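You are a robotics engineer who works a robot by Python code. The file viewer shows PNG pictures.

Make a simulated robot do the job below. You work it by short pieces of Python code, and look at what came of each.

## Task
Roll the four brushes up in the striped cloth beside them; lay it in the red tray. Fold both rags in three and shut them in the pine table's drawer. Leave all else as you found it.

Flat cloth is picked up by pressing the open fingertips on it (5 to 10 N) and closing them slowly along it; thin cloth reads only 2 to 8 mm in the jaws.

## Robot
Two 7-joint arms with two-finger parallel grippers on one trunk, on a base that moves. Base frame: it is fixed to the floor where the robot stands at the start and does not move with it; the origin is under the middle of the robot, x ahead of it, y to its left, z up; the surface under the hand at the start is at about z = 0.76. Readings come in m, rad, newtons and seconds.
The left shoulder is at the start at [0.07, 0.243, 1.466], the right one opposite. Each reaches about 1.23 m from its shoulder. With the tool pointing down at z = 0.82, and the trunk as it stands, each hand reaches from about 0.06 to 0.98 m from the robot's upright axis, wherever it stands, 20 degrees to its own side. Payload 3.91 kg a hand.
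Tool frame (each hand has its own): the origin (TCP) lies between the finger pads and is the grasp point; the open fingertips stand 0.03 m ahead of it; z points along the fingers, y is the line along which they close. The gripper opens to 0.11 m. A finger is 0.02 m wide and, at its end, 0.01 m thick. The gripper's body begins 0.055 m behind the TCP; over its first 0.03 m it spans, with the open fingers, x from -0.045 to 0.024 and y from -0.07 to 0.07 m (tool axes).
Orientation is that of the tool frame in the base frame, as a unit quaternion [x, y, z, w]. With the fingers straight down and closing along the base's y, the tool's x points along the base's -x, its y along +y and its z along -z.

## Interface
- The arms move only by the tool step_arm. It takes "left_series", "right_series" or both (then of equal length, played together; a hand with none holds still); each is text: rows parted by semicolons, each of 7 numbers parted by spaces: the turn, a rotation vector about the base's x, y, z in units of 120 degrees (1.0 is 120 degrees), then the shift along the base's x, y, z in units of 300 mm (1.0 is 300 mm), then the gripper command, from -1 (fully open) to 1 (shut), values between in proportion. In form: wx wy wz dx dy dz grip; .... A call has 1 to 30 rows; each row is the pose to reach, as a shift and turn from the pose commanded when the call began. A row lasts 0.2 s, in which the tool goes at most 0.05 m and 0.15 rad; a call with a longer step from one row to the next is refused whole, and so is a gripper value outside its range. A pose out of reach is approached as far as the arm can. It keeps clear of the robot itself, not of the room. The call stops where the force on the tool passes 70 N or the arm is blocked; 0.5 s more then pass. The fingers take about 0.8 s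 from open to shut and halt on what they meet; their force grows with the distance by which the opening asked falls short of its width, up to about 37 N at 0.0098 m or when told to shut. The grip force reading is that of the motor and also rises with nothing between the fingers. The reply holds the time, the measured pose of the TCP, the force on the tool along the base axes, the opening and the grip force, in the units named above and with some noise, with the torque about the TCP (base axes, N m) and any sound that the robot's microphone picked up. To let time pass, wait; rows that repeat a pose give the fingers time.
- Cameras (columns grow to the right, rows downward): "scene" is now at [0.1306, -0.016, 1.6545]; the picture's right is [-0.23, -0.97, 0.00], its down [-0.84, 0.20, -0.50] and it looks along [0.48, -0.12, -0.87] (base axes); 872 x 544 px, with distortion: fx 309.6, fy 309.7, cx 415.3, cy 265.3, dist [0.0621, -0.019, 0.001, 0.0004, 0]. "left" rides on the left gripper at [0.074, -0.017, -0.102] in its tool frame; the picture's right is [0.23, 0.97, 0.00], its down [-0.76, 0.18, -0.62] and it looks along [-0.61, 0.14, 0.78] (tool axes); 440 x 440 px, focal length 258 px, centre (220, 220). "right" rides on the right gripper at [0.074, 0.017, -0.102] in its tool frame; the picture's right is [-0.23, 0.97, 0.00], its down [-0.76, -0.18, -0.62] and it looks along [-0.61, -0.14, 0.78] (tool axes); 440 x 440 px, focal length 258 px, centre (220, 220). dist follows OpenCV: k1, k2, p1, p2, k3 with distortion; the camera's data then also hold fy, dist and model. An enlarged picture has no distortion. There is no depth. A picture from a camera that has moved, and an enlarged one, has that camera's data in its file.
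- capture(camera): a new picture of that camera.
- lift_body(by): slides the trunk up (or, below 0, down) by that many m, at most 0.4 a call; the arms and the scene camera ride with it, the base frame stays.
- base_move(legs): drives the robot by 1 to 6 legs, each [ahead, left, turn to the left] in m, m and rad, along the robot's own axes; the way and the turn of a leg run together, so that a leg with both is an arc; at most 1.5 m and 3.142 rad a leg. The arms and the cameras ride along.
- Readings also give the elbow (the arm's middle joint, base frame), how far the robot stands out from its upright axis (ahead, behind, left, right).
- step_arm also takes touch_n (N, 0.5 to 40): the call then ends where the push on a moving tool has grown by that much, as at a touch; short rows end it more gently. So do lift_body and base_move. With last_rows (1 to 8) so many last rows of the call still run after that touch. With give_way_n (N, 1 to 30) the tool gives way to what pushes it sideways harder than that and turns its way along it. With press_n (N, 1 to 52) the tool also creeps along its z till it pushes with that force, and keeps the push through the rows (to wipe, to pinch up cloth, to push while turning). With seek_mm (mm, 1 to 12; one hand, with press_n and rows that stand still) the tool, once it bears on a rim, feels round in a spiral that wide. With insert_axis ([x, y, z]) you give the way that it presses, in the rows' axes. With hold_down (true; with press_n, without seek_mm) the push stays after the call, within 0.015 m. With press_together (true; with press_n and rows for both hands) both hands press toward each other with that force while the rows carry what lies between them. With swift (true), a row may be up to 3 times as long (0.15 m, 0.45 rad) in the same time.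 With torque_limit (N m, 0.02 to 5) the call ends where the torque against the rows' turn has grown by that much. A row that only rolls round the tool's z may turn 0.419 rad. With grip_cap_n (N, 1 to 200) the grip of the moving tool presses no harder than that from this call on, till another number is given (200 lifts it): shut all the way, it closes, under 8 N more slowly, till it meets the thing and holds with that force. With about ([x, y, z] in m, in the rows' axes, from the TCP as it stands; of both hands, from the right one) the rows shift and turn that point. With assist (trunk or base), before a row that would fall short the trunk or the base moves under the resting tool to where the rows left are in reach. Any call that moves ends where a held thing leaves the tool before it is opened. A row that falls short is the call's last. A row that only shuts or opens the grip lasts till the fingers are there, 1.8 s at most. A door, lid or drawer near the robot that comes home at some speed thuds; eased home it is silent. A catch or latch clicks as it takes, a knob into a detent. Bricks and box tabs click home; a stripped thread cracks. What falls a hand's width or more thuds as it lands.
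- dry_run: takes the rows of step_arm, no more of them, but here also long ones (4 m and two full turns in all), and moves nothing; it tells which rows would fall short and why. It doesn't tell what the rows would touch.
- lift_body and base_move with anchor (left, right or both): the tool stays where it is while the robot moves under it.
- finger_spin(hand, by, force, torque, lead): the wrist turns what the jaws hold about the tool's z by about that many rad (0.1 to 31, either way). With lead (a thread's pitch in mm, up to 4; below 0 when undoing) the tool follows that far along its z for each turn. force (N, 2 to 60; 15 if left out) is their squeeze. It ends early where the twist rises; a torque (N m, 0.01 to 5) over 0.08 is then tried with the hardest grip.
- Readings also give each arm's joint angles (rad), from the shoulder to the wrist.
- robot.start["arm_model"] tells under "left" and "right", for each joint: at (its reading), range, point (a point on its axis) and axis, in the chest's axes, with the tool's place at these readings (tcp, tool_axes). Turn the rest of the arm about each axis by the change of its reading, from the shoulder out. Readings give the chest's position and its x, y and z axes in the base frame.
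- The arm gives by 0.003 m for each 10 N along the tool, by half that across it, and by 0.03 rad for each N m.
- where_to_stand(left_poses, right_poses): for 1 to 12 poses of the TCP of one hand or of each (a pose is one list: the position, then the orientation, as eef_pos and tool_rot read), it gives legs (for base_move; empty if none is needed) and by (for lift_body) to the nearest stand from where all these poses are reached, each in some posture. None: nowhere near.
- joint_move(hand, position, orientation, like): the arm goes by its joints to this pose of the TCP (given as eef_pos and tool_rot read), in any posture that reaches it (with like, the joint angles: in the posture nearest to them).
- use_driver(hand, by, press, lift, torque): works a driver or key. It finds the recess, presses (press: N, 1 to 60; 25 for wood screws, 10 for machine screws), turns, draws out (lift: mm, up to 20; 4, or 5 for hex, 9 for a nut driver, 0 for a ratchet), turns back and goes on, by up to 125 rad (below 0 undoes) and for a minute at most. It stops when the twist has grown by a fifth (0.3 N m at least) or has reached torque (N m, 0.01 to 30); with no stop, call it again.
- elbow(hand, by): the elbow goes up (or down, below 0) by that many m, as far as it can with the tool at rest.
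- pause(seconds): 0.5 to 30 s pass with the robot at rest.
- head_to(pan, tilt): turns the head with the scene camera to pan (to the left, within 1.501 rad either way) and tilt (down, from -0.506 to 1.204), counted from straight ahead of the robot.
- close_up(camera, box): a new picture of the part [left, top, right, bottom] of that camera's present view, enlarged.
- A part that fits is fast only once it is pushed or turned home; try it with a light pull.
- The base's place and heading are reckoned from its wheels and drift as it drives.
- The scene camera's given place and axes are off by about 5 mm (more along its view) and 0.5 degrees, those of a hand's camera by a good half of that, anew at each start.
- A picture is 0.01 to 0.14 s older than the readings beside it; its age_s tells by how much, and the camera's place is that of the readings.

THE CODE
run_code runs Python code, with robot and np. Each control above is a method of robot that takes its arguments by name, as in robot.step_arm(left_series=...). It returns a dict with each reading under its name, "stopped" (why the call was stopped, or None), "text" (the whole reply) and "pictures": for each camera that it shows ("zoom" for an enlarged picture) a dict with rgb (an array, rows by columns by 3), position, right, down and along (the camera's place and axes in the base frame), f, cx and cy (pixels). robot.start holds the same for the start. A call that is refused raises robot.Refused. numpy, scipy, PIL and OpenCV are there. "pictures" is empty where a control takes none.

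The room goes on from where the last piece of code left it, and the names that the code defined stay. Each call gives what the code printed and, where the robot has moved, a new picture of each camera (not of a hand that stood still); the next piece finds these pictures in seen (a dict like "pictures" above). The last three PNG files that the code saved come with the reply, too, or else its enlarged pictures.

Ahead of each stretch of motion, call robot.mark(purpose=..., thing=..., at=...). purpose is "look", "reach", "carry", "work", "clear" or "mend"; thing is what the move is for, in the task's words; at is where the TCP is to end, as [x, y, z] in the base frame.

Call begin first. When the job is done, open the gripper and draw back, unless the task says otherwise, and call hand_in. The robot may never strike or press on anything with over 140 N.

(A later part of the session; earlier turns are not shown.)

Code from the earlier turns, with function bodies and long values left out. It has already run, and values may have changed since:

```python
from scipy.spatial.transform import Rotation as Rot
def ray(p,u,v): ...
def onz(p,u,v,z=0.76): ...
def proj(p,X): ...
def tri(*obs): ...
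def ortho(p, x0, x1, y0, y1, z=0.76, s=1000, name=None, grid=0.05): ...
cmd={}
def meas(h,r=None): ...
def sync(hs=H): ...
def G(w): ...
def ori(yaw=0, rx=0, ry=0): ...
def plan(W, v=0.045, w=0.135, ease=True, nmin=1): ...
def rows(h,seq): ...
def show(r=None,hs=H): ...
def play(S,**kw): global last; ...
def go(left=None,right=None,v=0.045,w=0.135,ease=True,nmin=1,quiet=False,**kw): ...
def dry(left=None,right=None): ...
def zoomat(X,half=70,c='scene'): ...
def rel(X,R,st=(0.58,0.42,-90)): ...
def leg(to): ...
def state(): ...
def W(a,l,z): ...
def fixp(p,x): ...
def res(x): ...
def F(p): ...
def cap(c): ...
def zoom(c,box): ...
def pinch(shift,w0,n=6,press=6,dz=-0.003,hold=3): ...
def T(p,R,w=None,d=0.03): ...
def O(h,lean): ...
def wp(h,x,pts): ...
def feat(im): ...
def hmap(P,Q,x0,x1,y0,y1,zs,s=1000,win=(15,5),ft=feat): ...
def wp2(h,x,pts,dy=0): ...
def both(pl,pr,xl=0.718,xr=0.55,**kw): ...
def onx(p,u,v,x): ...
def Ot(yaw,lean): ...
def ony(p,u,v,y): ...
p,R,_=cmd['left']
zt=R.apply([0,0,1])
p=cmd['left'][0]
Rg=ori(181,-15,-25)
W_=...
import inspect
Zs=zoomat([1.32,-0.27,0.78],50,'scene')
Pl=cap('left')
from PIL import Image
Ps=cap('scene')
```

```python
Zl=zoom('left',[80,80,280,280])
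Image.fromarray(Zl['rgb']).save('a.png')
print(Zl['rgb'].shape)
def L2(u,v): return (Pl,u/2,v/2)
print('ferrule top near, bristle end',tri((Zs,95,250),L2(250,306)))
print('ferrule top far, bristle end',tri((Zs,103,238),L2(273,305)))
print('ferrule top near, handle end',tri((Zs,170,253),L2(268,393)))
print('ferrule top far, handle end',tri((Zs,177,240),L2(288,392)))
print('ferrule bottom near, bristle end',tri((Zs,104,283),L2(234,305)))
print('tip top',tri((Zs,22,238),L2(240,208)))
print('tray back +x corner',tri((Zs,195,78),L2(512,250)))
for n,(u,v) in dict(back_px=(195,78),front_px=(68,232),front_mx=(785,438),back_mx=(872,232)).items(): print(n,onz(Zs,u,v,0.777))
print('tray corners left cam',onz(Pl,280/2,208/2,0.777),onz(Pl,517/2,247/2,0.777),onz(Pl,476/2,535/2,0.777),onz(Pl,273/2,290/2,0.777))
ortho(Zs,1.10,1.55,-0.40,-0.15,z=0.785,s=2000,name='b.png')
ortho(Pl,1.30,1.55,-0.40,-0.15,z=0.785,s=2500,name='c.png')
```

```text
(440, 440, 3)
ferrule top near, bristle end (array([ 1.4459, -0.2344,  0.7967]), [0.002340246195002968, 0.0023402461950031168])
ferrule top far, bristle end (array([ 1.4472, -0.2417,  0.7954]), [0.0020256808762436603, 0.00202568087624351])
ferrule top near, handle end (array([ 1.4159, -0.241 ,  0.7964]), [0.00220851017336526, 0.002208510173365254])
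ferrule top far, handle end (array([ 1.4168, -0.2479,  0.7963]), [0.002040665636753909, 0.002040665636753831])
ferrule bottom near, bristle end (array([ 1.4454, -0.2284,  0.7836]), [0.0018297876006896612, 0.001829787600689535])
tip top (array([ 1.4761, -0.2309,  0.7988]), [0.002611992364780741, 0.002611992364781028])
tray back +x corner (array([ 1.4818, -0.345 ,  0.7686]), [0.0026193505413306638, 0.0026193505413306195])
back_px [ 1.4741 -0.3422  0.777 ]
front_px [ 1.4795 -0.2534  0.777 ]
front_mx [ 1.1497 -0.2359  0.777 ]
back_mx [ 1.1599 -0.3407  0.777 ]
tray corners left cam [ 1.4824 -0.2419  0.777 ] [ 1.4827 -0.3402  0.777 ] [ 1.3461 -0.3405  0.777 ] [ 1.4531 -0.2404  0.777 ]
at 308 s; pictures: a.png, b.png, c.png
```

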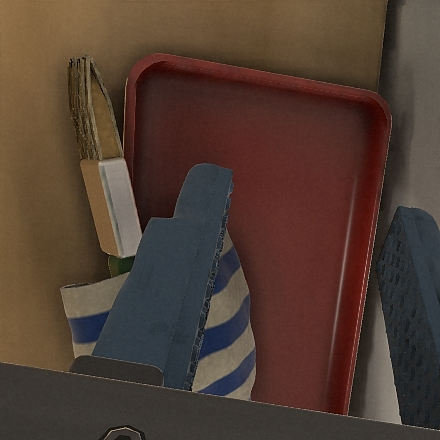

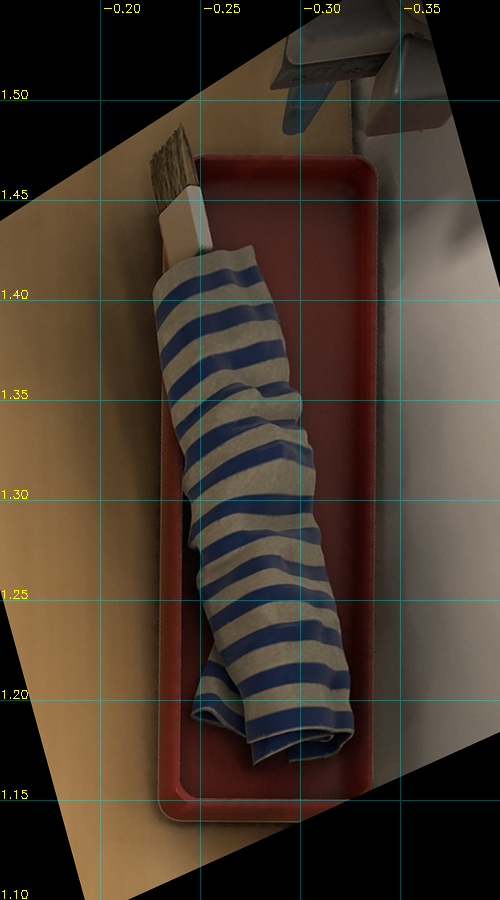

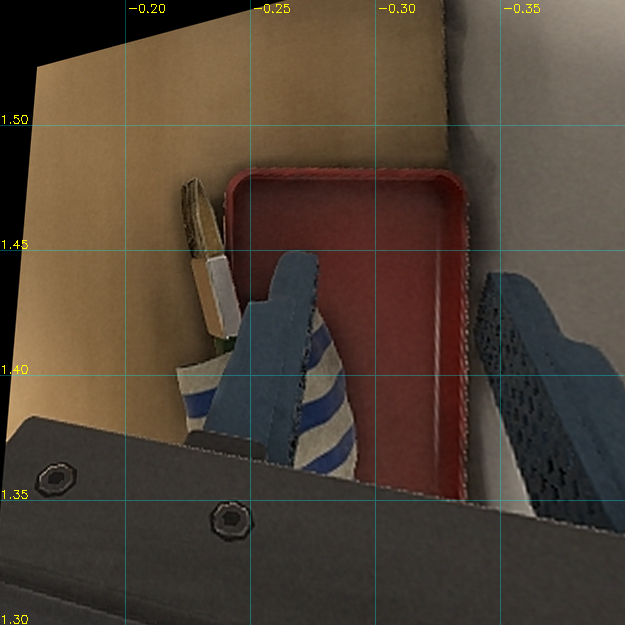

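```python
Rg=ori(192,-15,-15)
tip=np.array([1.452,-0.2335,0.7835])
robot.mark(purpose='mend',thing='green brush sticking out of the roll',at=list(T(tip,Rg)[0]))
W=[T(tip+[-0.004,0.0,0.03],Rg,0.034),T(tip,Rg,0.034)]
dry(left=W)
go(left=W,v=0.025,touch_n=6); state()
```

```text
4 rows: every row is in reach
t 312.7 stopped: None
  left [ 1.4447 -0.2258  0.8117] z [ 0.245 -0.262 -0.934] y [ 0.128 -0.946  0.299] F [0.4, 0.1, 0.2] w 0.0352 gf 0.1
  robot x, y, heading [0.587, 0.3854, -1.552]
  left_elbow [1.305, 0.272, 1.211]
  right_elbow [0.214, 0.283, 0.94]
  stands out [0.67, 0.27, 0.92, 0.45]
  trunk travel left (down, up) [-0.911, 0.029]
at 313 s; pictures: scene, left
```

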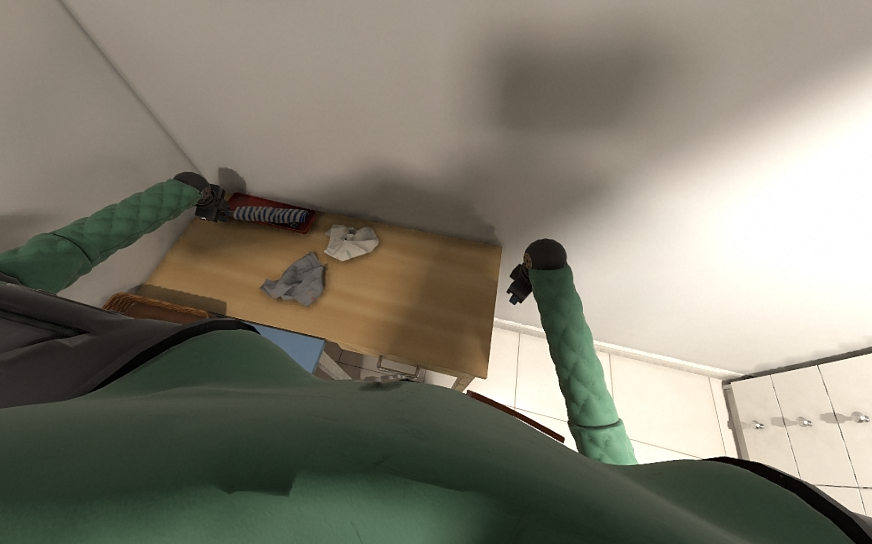

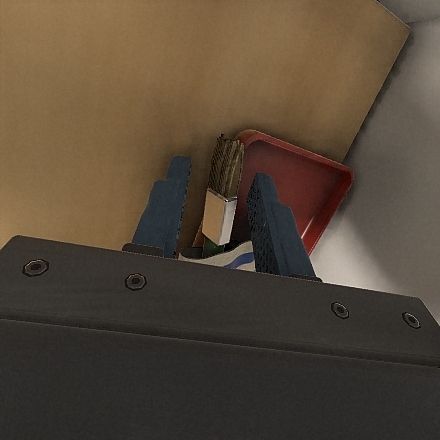

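```python
Zl=zoom('left',[150,120,310,280])
Image.fromarray(Zl['rgb']).resize((880,880),Image.BICUBIC).save('a.png')
P2=seen['left']
print(tri((Pl,250/2,306/2),(P2,226,200)), tri((Pl,273/2,305/2),(P2,237,197)), tri((Pl,234/2,305/2),(P2,208,189)))
```

```text
(array([ 1.4472, -0.2323,  0.8009]), [8.41759221712382e-05, 8.417592217088402e-05]) (array([ 1.4486, -0.24  ,  0.7971]), [0.0003462691227383335, 0.0003462691227379642]) (array([ 1.4463, -0.2269,  0.7865]), [0.000168452646813098, 0.00016845264681287822])
at 313 s; pictures: a.png
```

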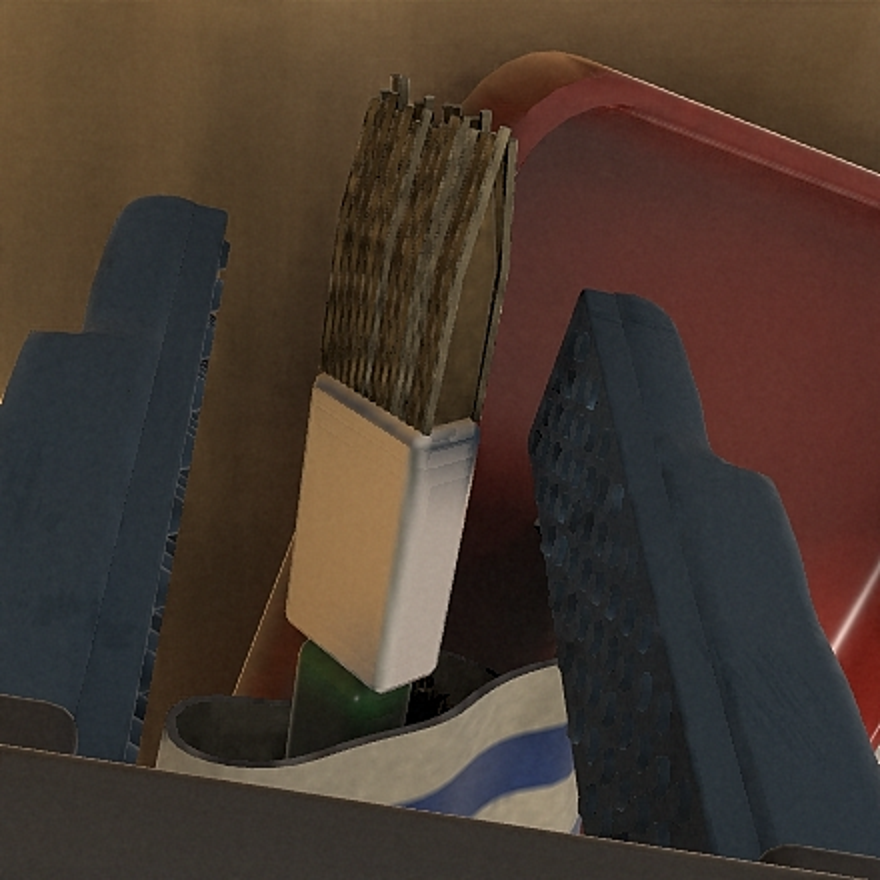

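```python
go(left=[(None,None,0.0)],nmin=1)
R2=ori(181,-15,-15)
tip2=np.array([1.452,-0.284,0.784])
robot.mark(purpose='mend',thing='roll: its end off the rim into the tray',at=list(T(tip2,R2)[0]))
go(left=[T(tip+[0,-0.008,0.004],Rg,0.0),T(tip2,R2,0.0)],v=0.012,touch_n=8); state()
Zs=zoomat([1.32,-0.27,0.78],50,'scene'); Image.fromarray(Zs['rgb']).save('a.png')
Zl=zoom('left',[120,100,340,320]); Image.fromarray(Zl['rgb']).resize((880,880),Image.BICUBIC).save('b.png')
```

```text
t 318.7 stopped: None
  left [ 1.4441 -0.2254  0.8111] z [ 0.248 -0.266 -0.931] y [ 0.133 -0.943  0.305] F [1.0, -0.8, 0.7] w 0.0085 gf 37.0
t 321.3 stopped: None
  left [ 1.4446 -0.2763  0.8125] z [ 0.238 -0.258 -0.936] y [-0.049 -0.966  0.254] F [1.1, 0.1, 2.4] w 0.0083 gf 37.8
  robot x, y, heading [0.587, 0.3854, -1.552]
  left_elbow [1.289, 0.226, 1.193]
  right_elbow [0.214, 0.283, 0.94]
  stands out [0.72, 0.27, 0.92, 0.45]
  trunk travel left (down, up) [-0.911, 0.029]
at 321 s; pictures: scene, left, a.png, b.png
```

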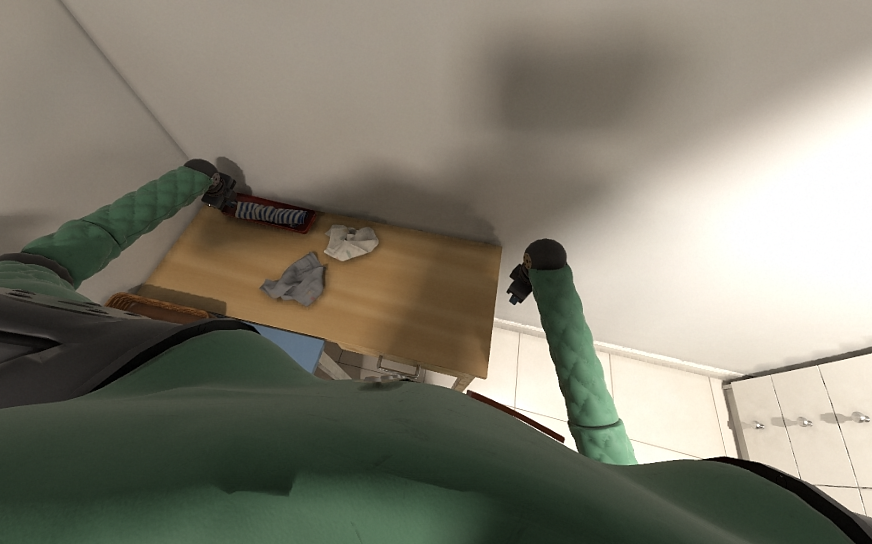

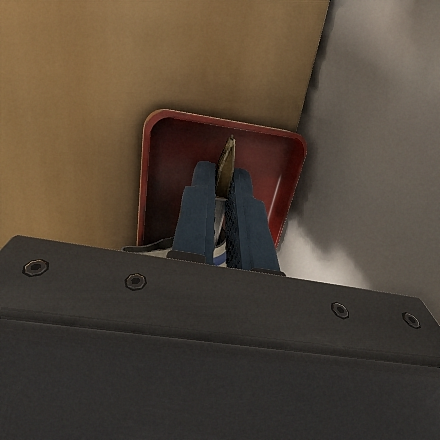

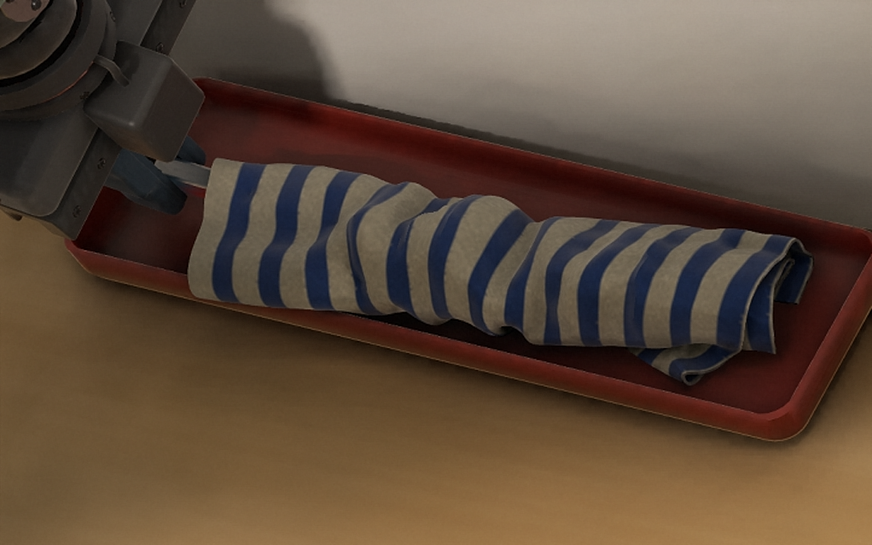

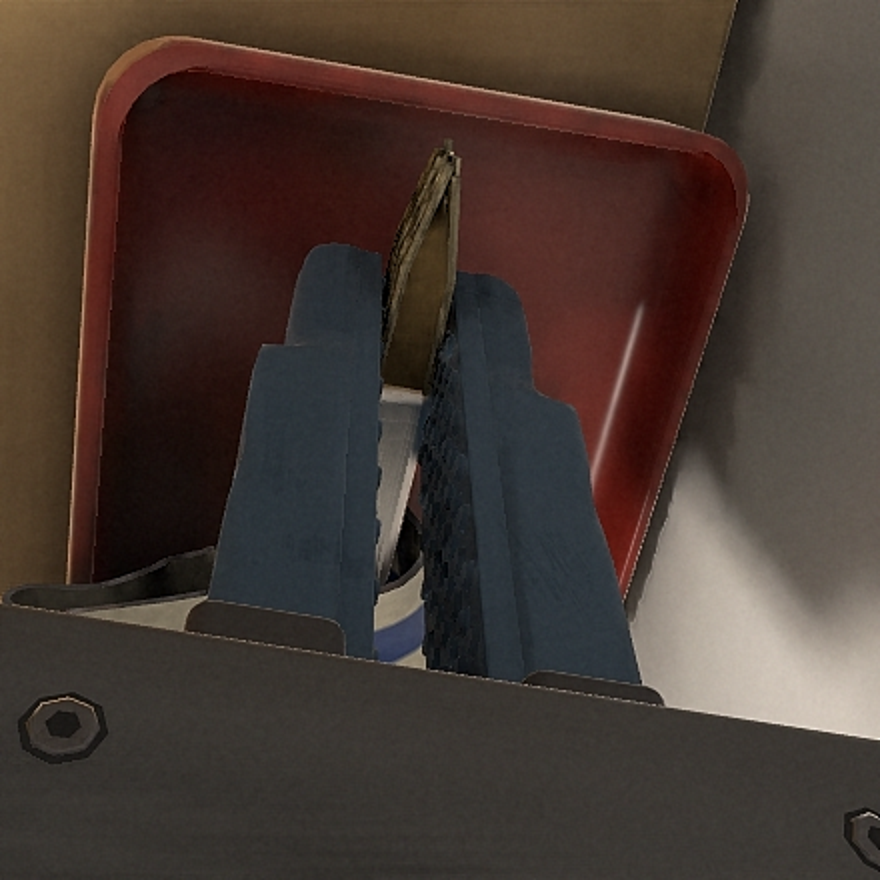

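```python
R3=ori(176,-29,-15)
tip3=np.array([1.449,-0.306,0.782])
robot.mark(purpose='mend',thing='roll: its end off the rim into the tray',at=list(T(tip3,R3)[0]))
go(left=[T(tip3,R3,0.0)],v=0.01,w=0.07,touch_n=8); state()
Zs=zoomat([1.32,-0.27,0.78],50,'scene'); Image.fromarray(Zs['rgb']).save('a.png')
Zl=zoom('left',[100,80,340,320]); Image.fromarray(Zl['rgb']).resize((880,880),Image.BICUBIC).save('b.png')
```

```text
t 322.7 stopped: None
  left [ 1.4423 -0.2912  0.8081] z [ 0.218 -0.484 -0.848] y [-0.196 -0.872  0.448] F [1.0, -0.2, 2.4] w 0.0083 gf 36.8
  robot x, y, heading [0.587, 0.3853, -1.552]
  left_elbow [1.289, 0.246, 1.189]
  right_elbow [0.214, 0.283, 0.94]
  stands out [0.72, 0.27, 0.92, 0.45]
  trunk travel left (down, up) [-0.911, 0.029]
at 323 s; pictures: scene, left, a.png, b.png
```

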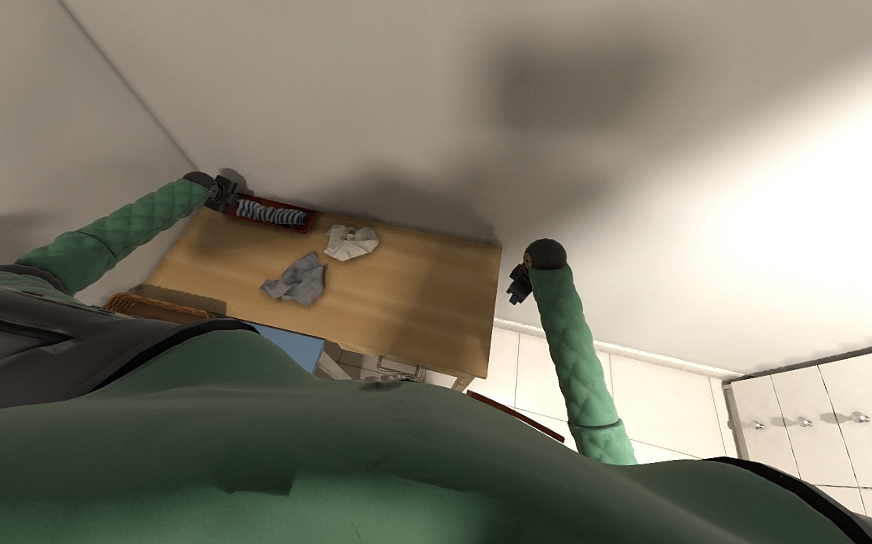

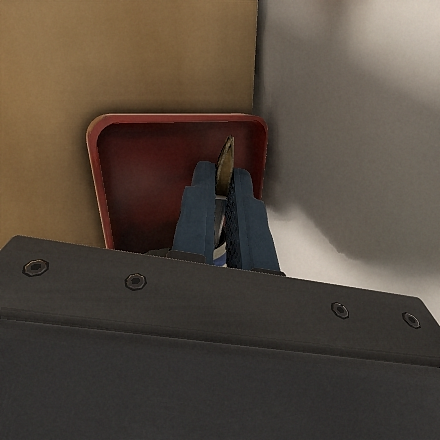

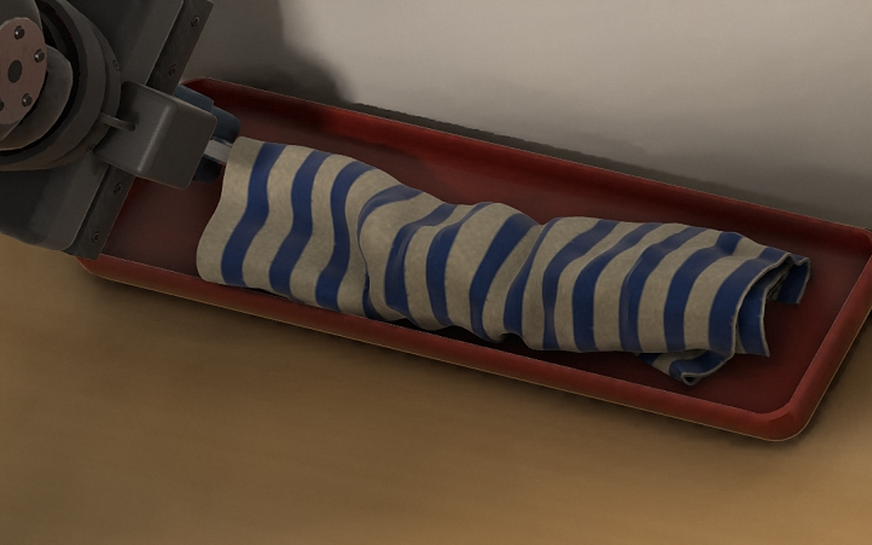

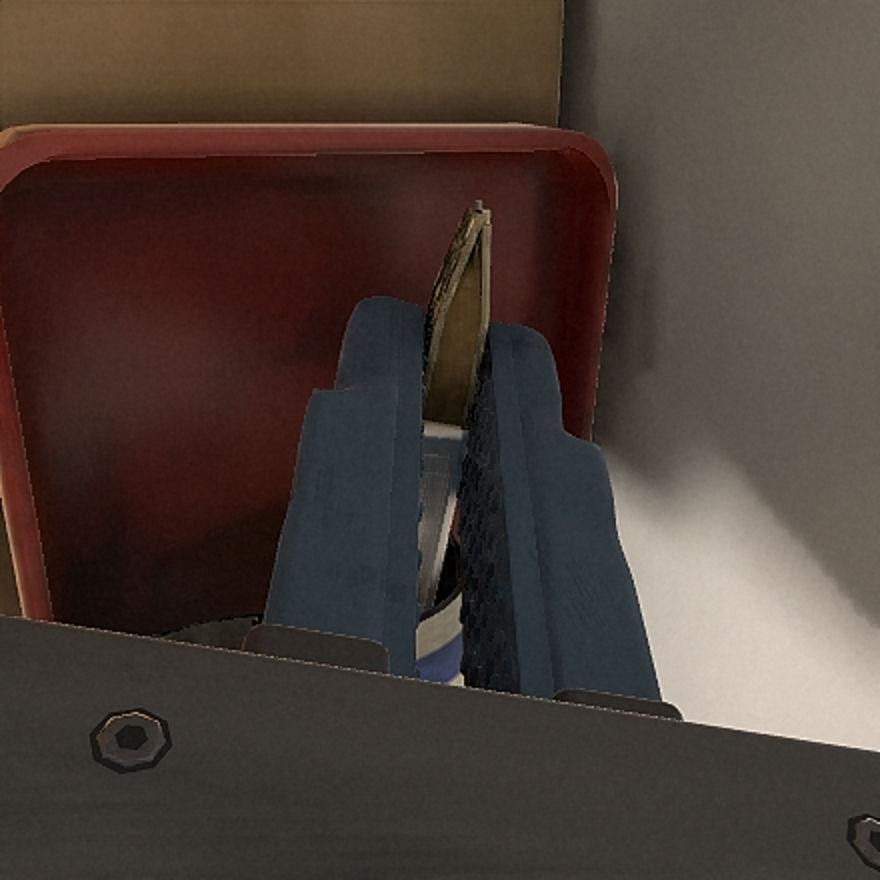

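```python
R4=ori(178,-24,-15)
tip4=np.array([1.431,-0.297,0.7745])
robot.mark(purpose='mend',thing='green brush: back into the roll',at=list(T(tip4,R4)[0]))
go(left=[T([1.445,-0.305,0.7755],ori(176,-28,-15),0.0),T(tip4,R4,0.0)],v=0.008,w=0.05,touch_n=7); state()
Zs=zoomat([1.32,-0.27,0.78],50,'scene'); Image.fromarray(Zs['rgb']).save('a.png')
Zl=zoom('left',[100,80,340,320]); Image.fromarray(Zl['rgb']).resize((880,880),Image.BICUBIC).save('b.png')
```

```text
t 324.5 stopped: None
  left [ 1.4248 -0.2846  0.8012] z [ 0.233 -0.408 -0.883] y [-0.144 -0.912  0.383] F [1.6, -0.3, 0.9] w 0.0083 gf 36.8
  robot x, y, heading [0.587, 0.3854, -1.552]
  left_elbow [1.285, 0.2451, 1.182]
  right_elbow [0.214, 0.283, 0.941]
  stands out [0.71, 0.27, 0.9, 0.45]
  trunk travel left (down, up) [-0.911, 0.029]
at 325 s; pictures: scene, left, a.png, b.png
```

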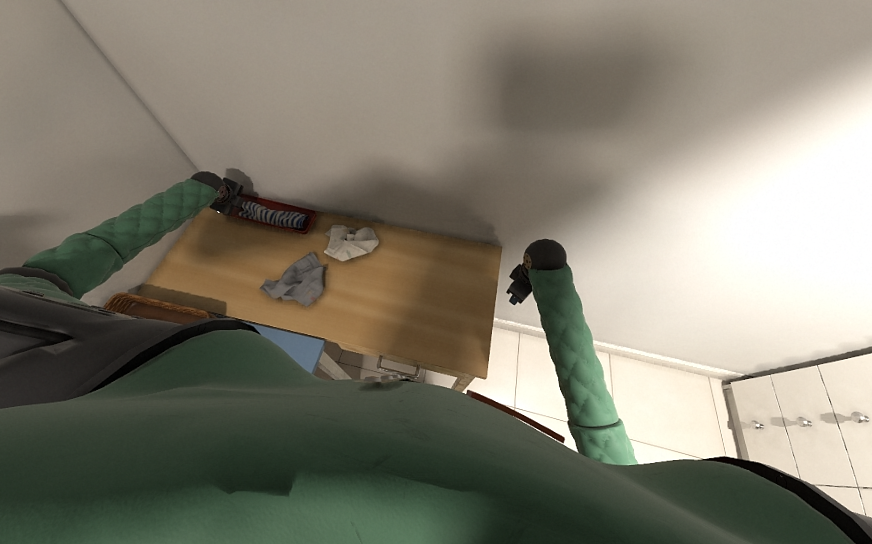

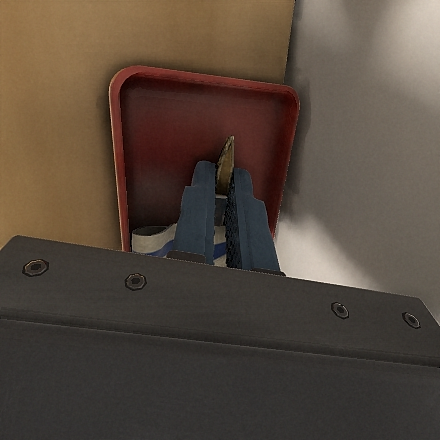

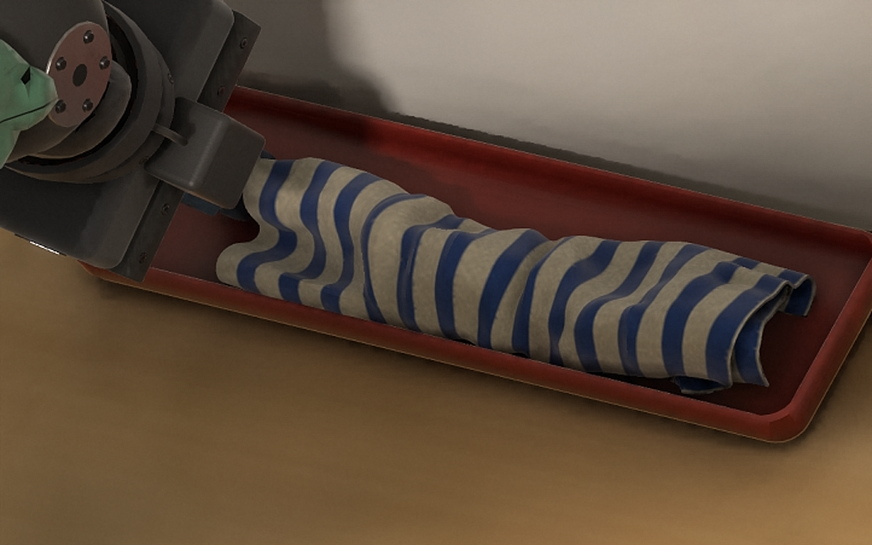

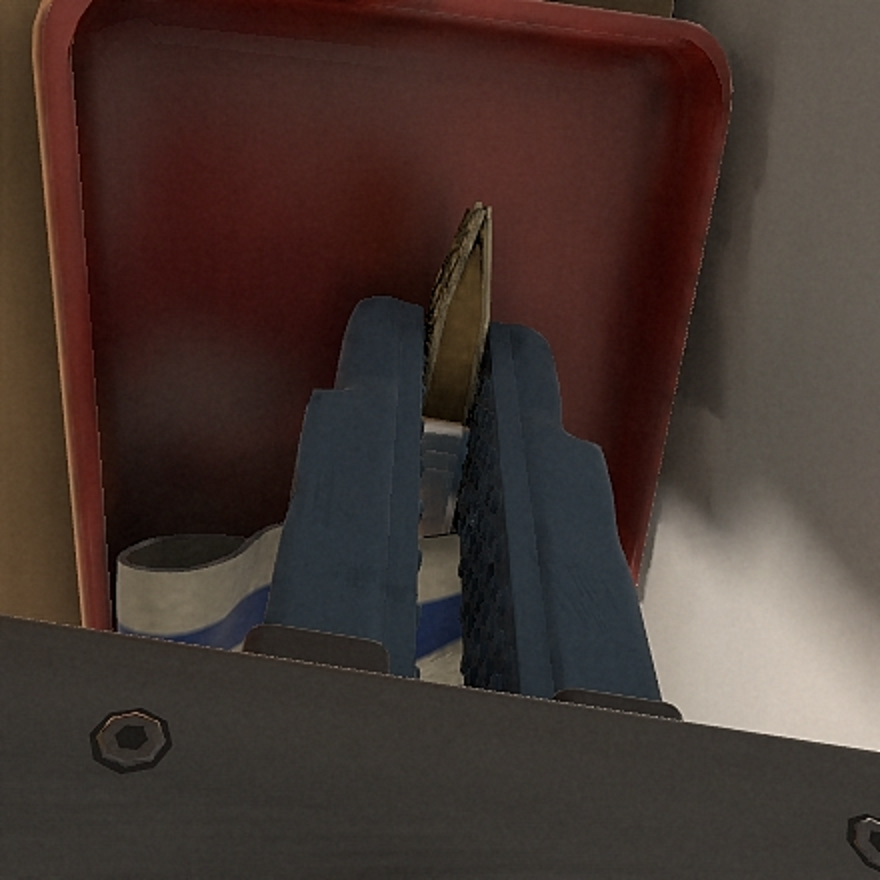

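```python
R5=ori(178,-22,-12)
robot.mark(purpose='mend',thing='green brush: back into the roll',at=list(T([1.428,-0.296,0.773],R5)[0]))
go(left=[T(tip4+[0.001,0,0],R4,0.017)],nmin=2,quiet=True)
go(left=[T([1.455,-0.297,0.7735],R5,0.017)],v=0.015,touch_n=6)
Zl=zoom('left',[100,80,340,320]); Image.fromarray(Zl['rgb']).resize((880,880),Image.BICUBIC).save('b.png')
Zs=zoomat([1.32,-0.27,0.78],50,'scene'); Image.fromarray(Zs['rgb']).save('a.png')
```

```text
t 327.1 stopped: None
  left [ 1.4493 -0.2853  0.7999] z [ 0.191 -0.378 -0.906] y [-0.12  -0.925  0.36 ] F [0.2, -0.3, -0.1] w 0.0173 gf 0.1
at 328 s; pictures: scene, left, b.png, a.png
```

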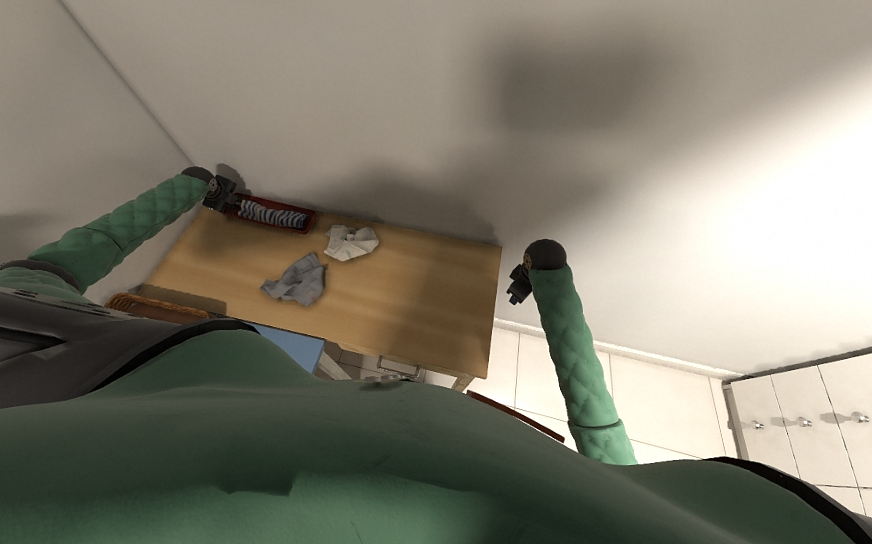

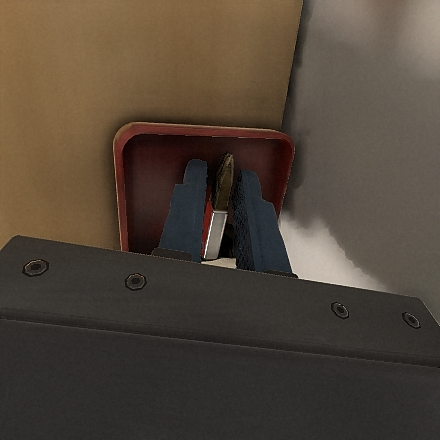

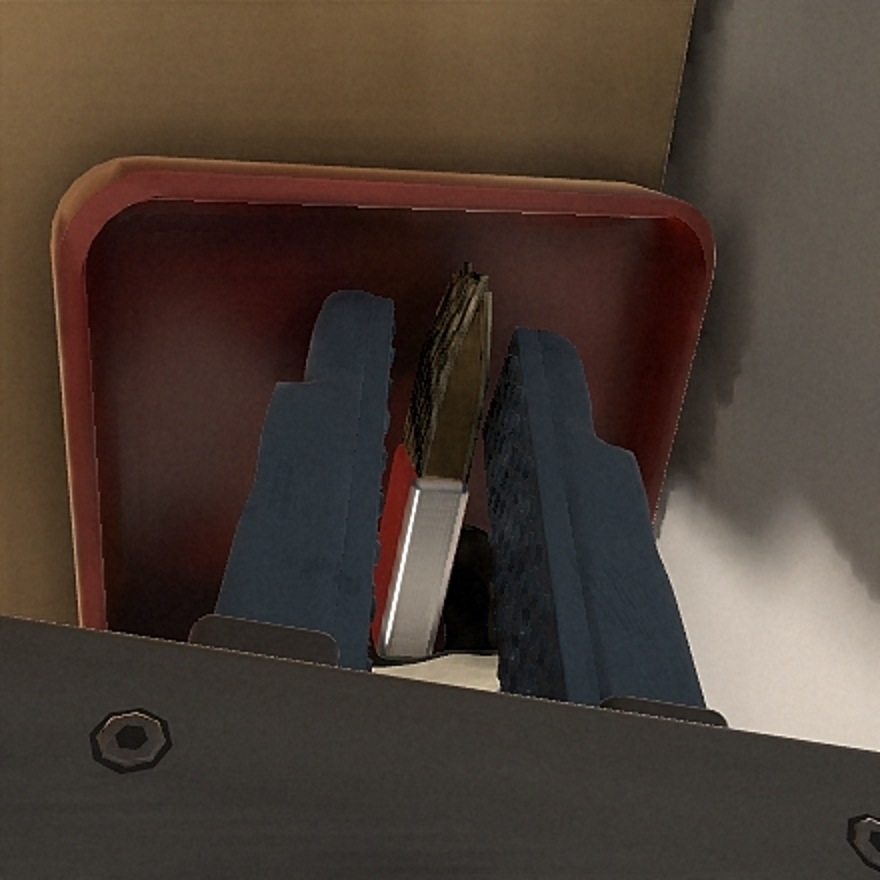

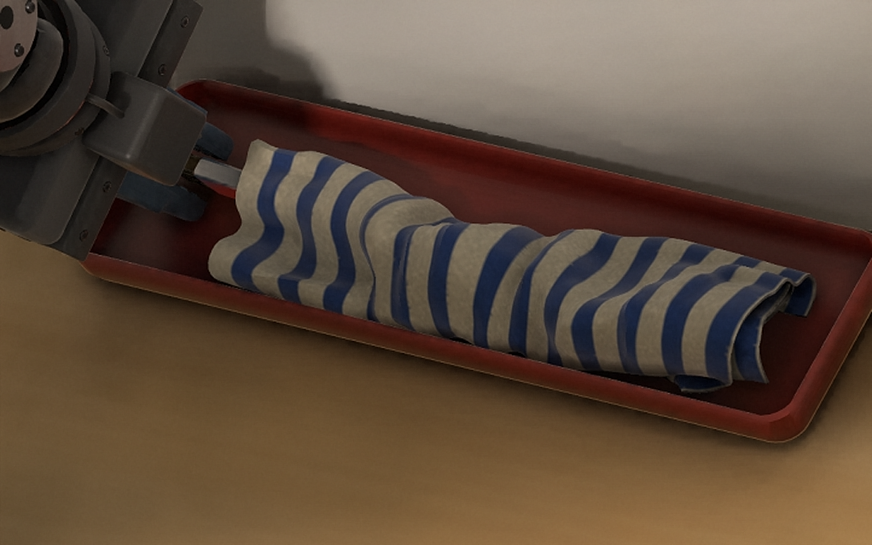

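```python
print('ferrule bristle end',tri((Zl,440/2,480/2),(Zs,197,166)))
print('ferrule/cloth edge',tri((Zl,408/2,657/2),(Zs,240,177)))
print('tip', onz(Zl,480/2,285/2,0.787), 'black tip',onz(Zl,470/2,528/2,0.77))
Zs2=zoomat([1.42,-0.295,0.78],20,'scene'); Image.fromarray(Zs2['rgb']).save('a.png')
Z2=zoom('left',[185,190,265,270]); Image.fromarray((255*(Z2['rgb']/255.)**0.6).astype(np.uint8)).resize((880,880),Image.BICUBIC).save('b.png')
```

```text
ferrule bristle end (array([ 1.4409, -0.2937,  0.7843]), [0.0009686876150859955, 0.0009686876150859731])
ferrule/cloth edge (array([ 1.4136, -0.2881,  0.7917]), [0.0011409515298041425, 0.0011409515298041084])
tip [ 1.4721 -0.2939  0.787 ] black tip [ 1.4233 -0.3069  0.77  ]
at 328 s; pictures: a.png, b.png
```

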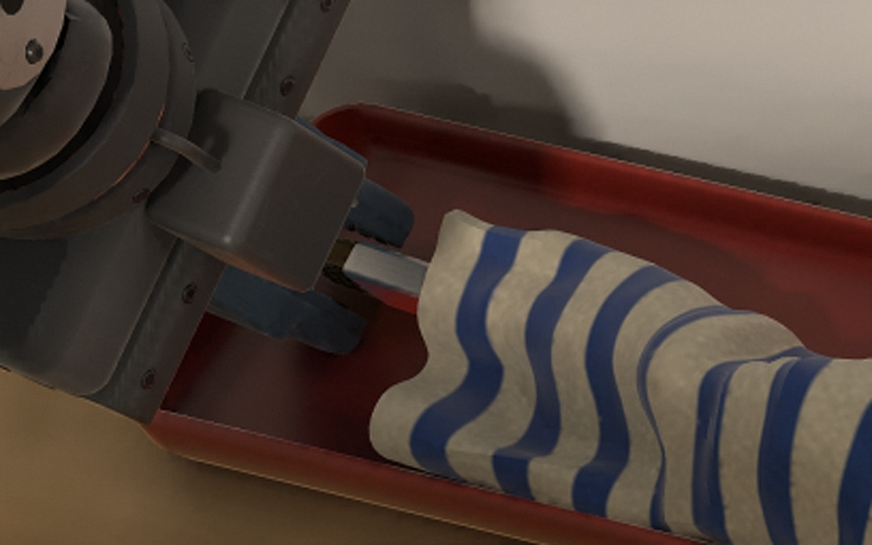

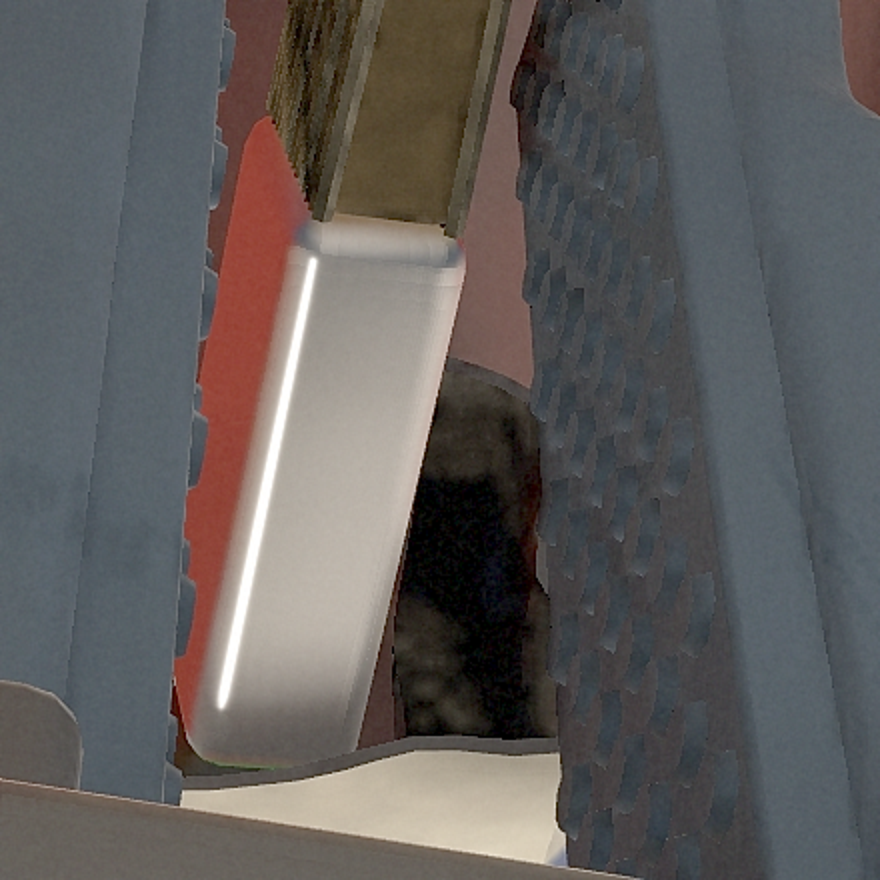

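```python
def ori2(head,rx=0,ry=0,base=180):
    return Rot.from_euler('z',head,degrees=True)*Rot.from_euler('x',rx,degrees=True)*Rot.from_euler('y',ry,degrees=True)*ori(base)
go(left=[T([1.456,-0.297,0.7735],R5,0.0)],nmin=1)
R6=ori2(3,-18,-11)
robot.mark(purpose='mend',thing='green brush: back into the roll',at=list(T([1.423,-0.287,0.7735],R6)[0]))
go(left=[T([1.454,-0.286,0.7745],R6,0.0),T([1.423,-0.288,0.7745],R6,0.0)],v=0.008,w=0.05,touch_n=6); state()
Zs=zoomat([1.32,-0.27,0.78],50,'scene'); Image.fromarray(Zs['rgb']).save('a.png')
Zl=zoom('left',[100,80,340,320]); Image.fromarray(Zl['rgb']).resize((880,880),Image.BICUBIC).save('b.png')
```

```text
t 328.5 stopped: None
  left [ 1.4498 -0.2858  0.8005] z [ 0.191 -0.377 -0.906] y [-0.12  -0.925  0.36 ] F [0.3, -0.2, 0.1] w 0.0083 gf 37.4
t 331.1 stopped: None
  left [ 1.4173 -0.2789  0.8024] z [ 0.208 -0.295 -0.933] y [ 0.044 -0.95   0.31 ] F [0.8, 0.2, -0.4] w 0.0083 gf 37.1
  robot x, y, heading [0.587, 0.3854, -1.552]
  left_elbow [1.282, 0.234, 1.181]
  right_elbow [0.213, 0.283, 0.941]
  stands out [0.72, 0.27, 0.9, 0.45]
  trunk travel left (down, up) [-0.911, 0.029]
at 331 s; pictures: scene, left, a.png, b.png
```

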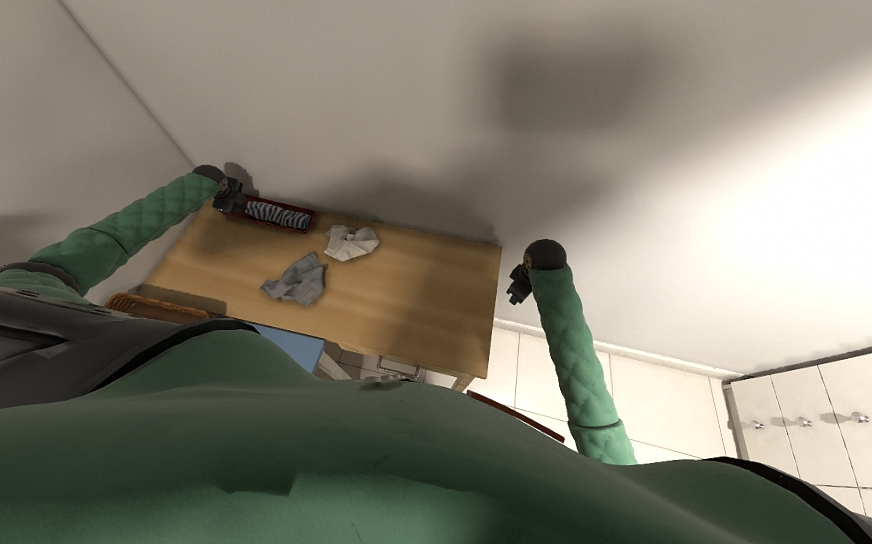

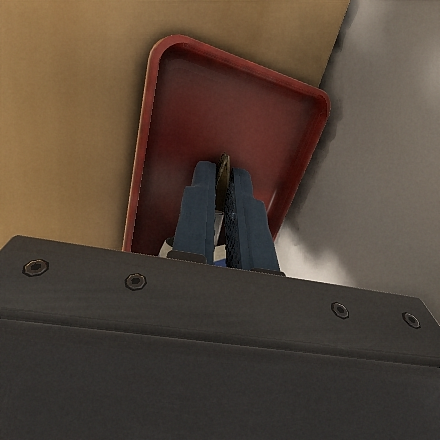

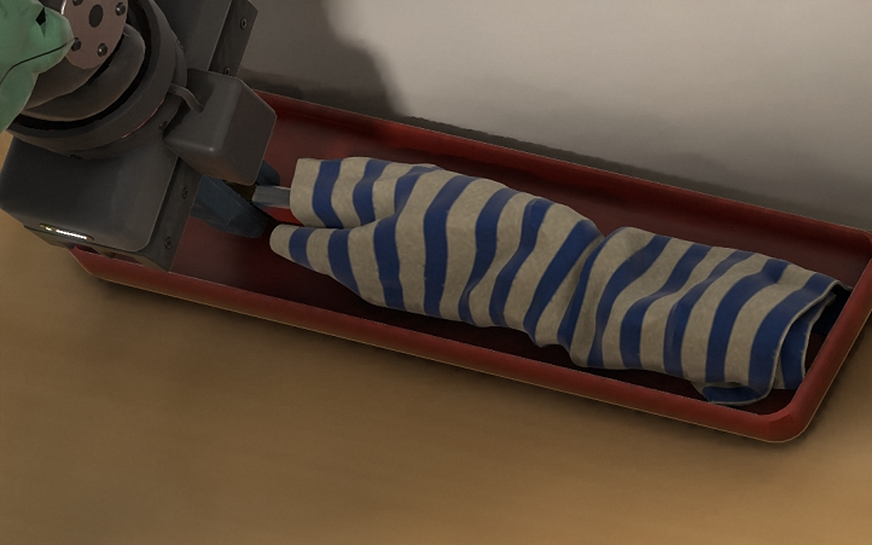

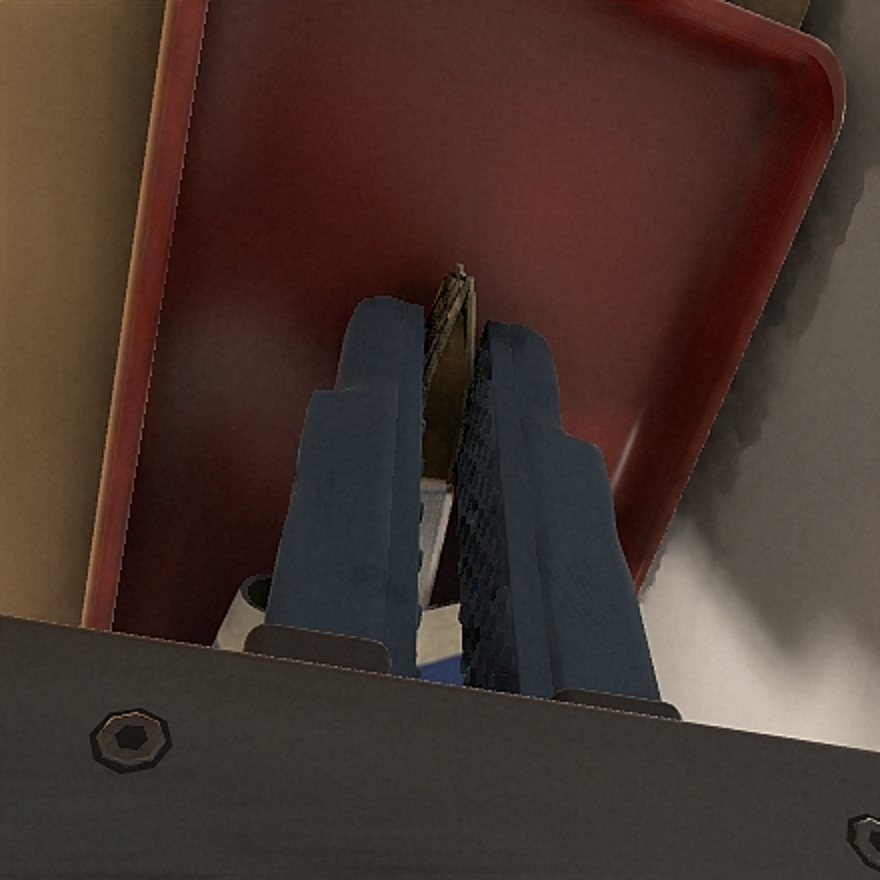

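```python
pics=[k for k,v in globals().items() if isinstance(v,dict) and 'rgb' in v]
for k in pics: print(k,globals()[k]['rgb'].shape,np.round(globals()[k]['position'],2),round(globals()[k]['f']))
Zs2=zoomat([1.385,-0.29,0.78],22,'scene'); Image.fromarray((255*(Zs2['rgb']/255.)**0.7).astype(np.uint8)).save('a.png')
ortho(Zs,1.10,1.55,-0.40,-0.15,z=0.785,s=2000,name='b.png')
```

```text
sc (544, 872, 3) [ 0.13 -0.02  1.65] 310
Z1 (545, 872, 3) [ 0.13 -0.02  1.65] 1232
Z2 (440, 440, 3) [ 1.5  -0.23  0.9 ] 1418
Z3 (545, 872, 3) [ 0.13 -0.02  1.65] 506
a (440, 440, 3) [0.49 0.02 0.95] 630
A1 (545, 872, 3) [ 0.13 -0.02  1.65] 2009
b (440, 440, 3) [0.78 0.02 0.95] 630
A2 (545, 872, 3) [ 0.13 -0.02  1.65] 2167
c (545, 872, 3) [0.61 0.27 1.66] 2464
A3 (545, 872, 3) [ 0.13 -0.02  1.65] 684
z (545, 872, 3) [0.61 0.27 1.66] 2465
R1 (440, 440, 3) [ 0.84 -0.14  0.95] 258
L1 (440, 440, 3) [0.81 0.05 0.99] 258
S1 (544, 872, 3) [ 0.13 -0.02  1.65] 310
zr (440, 440, 3) [ 0.84 -0.14  0.95] 756
zl (440, 440, 3) [0.81 0.05 0.99] 756
L3 (440, 440, 3) [ 0.87 -0.12  0.98] 258
S2 (544, 872, 3) [0.61 0.26 1.66] 310
B1 (545, 872, 3) [0.61 0.27 1.66] 1002
B2 (545, 872, 3) [0.61 0.27 1.66] 1061
B3 (545, 872, 3) [0.61 0.27 1.66] 1210
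L4 (440, 440, 3) [ 1.29 -0.13  0.93] 258
Q (440, 440, 3) [ 0.4  -0.2   0.97] 454
Sx (544, 872, 3) [0.32 0.39 1.66] 310
L5 (440, 440, 3) [ 0.71 -0.11  0.92] 258
L6 (440, 440, 3) [1.4  0.05 0.94] 258
B4 (545, 872, 3) [0.62 0.27 1.66] 1937
B5 (545, 872, 3) [0.61 0.27 1.66] 1809
L7 (440, 440, 3) [ 0.72 -0.11  0.92] 258
B6 (545, 872, 3) [0.61 0.27 1.66] 1809
R8 (440, 440, 3) [ 0.49 -0.13  0.91] 258
L8 (440, 440, 3) [ 0.77 -0.12  0.91] 258
a2 (440, 440, 3) [ 0.49 -0.13  0.91] 473
b2 (440, 440, 3) [ 0.77 -0.12  0.91] 473
a3 (440, 440, 3) [ 0.49 -0.13  0.9 ] 473
b3 (440, 440, 3) [ 0.77 -0.13  0.9 ] 473
c3 (545, 872, 3) [0.61 0.27 1.66] 3866
a4 (440, 440, 3) [ 0.49 -0.07  0.91] 436
b4 (440, 440, 3) [ 0.77 -0.06  0.91] 516
L9 (440, 440, 3) [ 0.77 -0.06  0.91] 258
R10 (440, 440, 3) [0.49 0.01 0.92] 258
L10 (440, 440, 3) [ 0.81 -0.04  0.9 ] 258
c4 (545, 872, 3) [0.61 0.27 1.66] 1808
c5 (545, 872, 3) [0.61 0.27 1.66] 1937
R11 (440, 440, 3) [ 0.48 -0.22  0.94] 258
L11 (440, 440, 3) [ 0.78 -0.21  0.94] 258
a5 (440, 440, 3) [ 0.48 -0.22  0.94] 473
b5 (440, 440, 3) [ 0.78 -0.21  0.94] 473
c6 (545, 872, 3) [0.61 0.27 1.66] 1940
TR (545, 872, 3) [0.61 0.27 1.66] 2211
c7 (545, 872, 3) [0.61 0.27 1.66] 2257
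b6 (440, 440, 3) [ 0.71 -0.14  0.97] 405
a6 (440, 440, 3) [ 0.38 -0.13  0.97] 567
Lz (440, 440, 3) [ 0.73 -0.14  0.96] 344
Rz (440, 440, 3) [ 0.4  -0.2   0.97] 454
c8 (545, 872, 3) [0.61 0.27 1.66] 2255
z1 (545, 872, 3) [0.61 0.27 1.66] 2088
c9 (545, 872, 3) [0.61 0.27 1.66] 2255
Lq (440, 440, 3) [ 0.73 -0.14  0.96] 258
a7 (440, 440, 3) [ 0.48 -0.04  0.98] 493
b7 (440, 440, 3) [ 0.78 -0.03  0.98] 493
c10 (545, 872, 3) [0.61 0.27 1.66] 1696
a8 (440, 440, 3) [ 0.42 -0.16  0.97] 810
b8 (440, 440, 3) [ 0.85 -0.14  0.97] 810
c11 (545, 872, 3) [0.61 0.27 1.66] 3382
Lk (440, 440, 3) [ 0.71 -0.09  0.9 ] 258
c12 (545, 872, 3) [0.61 0.27 1.66] 2258
a9 (440, 440, 3) [ 0.48 -0.17  0.93] 473
b9 (440, 440, 3) [ 0.79 -0.15  0.94] 473
c13 (545, 872, 3) [0.61 0.27 1.66] 2456
a10 (440, 440, 3) [ 0.48 -0.11  0.96] 473
b10 (440, 440, 3) [ 0.79 -0.11  0.96] 473
c14 (545, 872, 3) [0.61 0.27 1.66] 4849
b11 (440, 440, 3) [ 0.79 -0.11  0.96] 946
c15 (545, 872, 3) [0.61 0.27 1.66] 2323
c16 (545, 872, 3) [0.61 0.27 1.66] 2086
a11 (440, 440, 3) [ 0.49 -0.03  0.9 ] 709
b12 (440, 440, 3) [ 0.82 -0.03  0.9 ] 709
b13 (440, 440, 3) [0.82 0.08 0.91] 810
a12 (440, 440, 3) [0.46 0.06 0.91] 709
c17 (545, 872, 3) [0.61 0.28 1.66] 2995
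b14 (440, 440, 3) [0.77 0.08 0.89] 473
a13 (440, 440, 3) [0.48 0.06 0.9 ] 516
c18 (545, 872, 3) [0.61 0.27 1.66] 2258
c19 (545, 872, 3) [0.61 0.27 1.66] 2337
a14 (440, 440, 3) [ 0.48 -0.16  0.96] 473
b15 (440, 440, 3) [ 0.77 -0.16  0.96] 473
Lt (440, 440, 3) [ 1.39 -0.21  0.93] 258
Lh (440, 440, 3) [ 1.39 -0.22  0.92] 378
Sh (545, 872, 3) [0.62 0.27 1.66] 2846
Z5 (545, 872, 3) [0.62 0.27 1.66] 2209
Z6 (545, 872, 3) [0.61 0.27 1.66] 3609
Zs (545, 872, 3) [0.62 0.27 1.66] 2740
Pl (440, 440, 3) [ 1.46 -0.23  0.99] 258
Ps (544, 872, 3) [0.62 0.27 1.66] 310
Zl (440, 440, 3) [ 1.47 -0.22  0.9 ] 473
P2 (440, 440, 3) [ 1.49 -0.17  0.92] 258
Zs2 (545, 872, 3) [0.62 0.27 1.66] 4849
at 331 s; pictures: a.png, b.png
```

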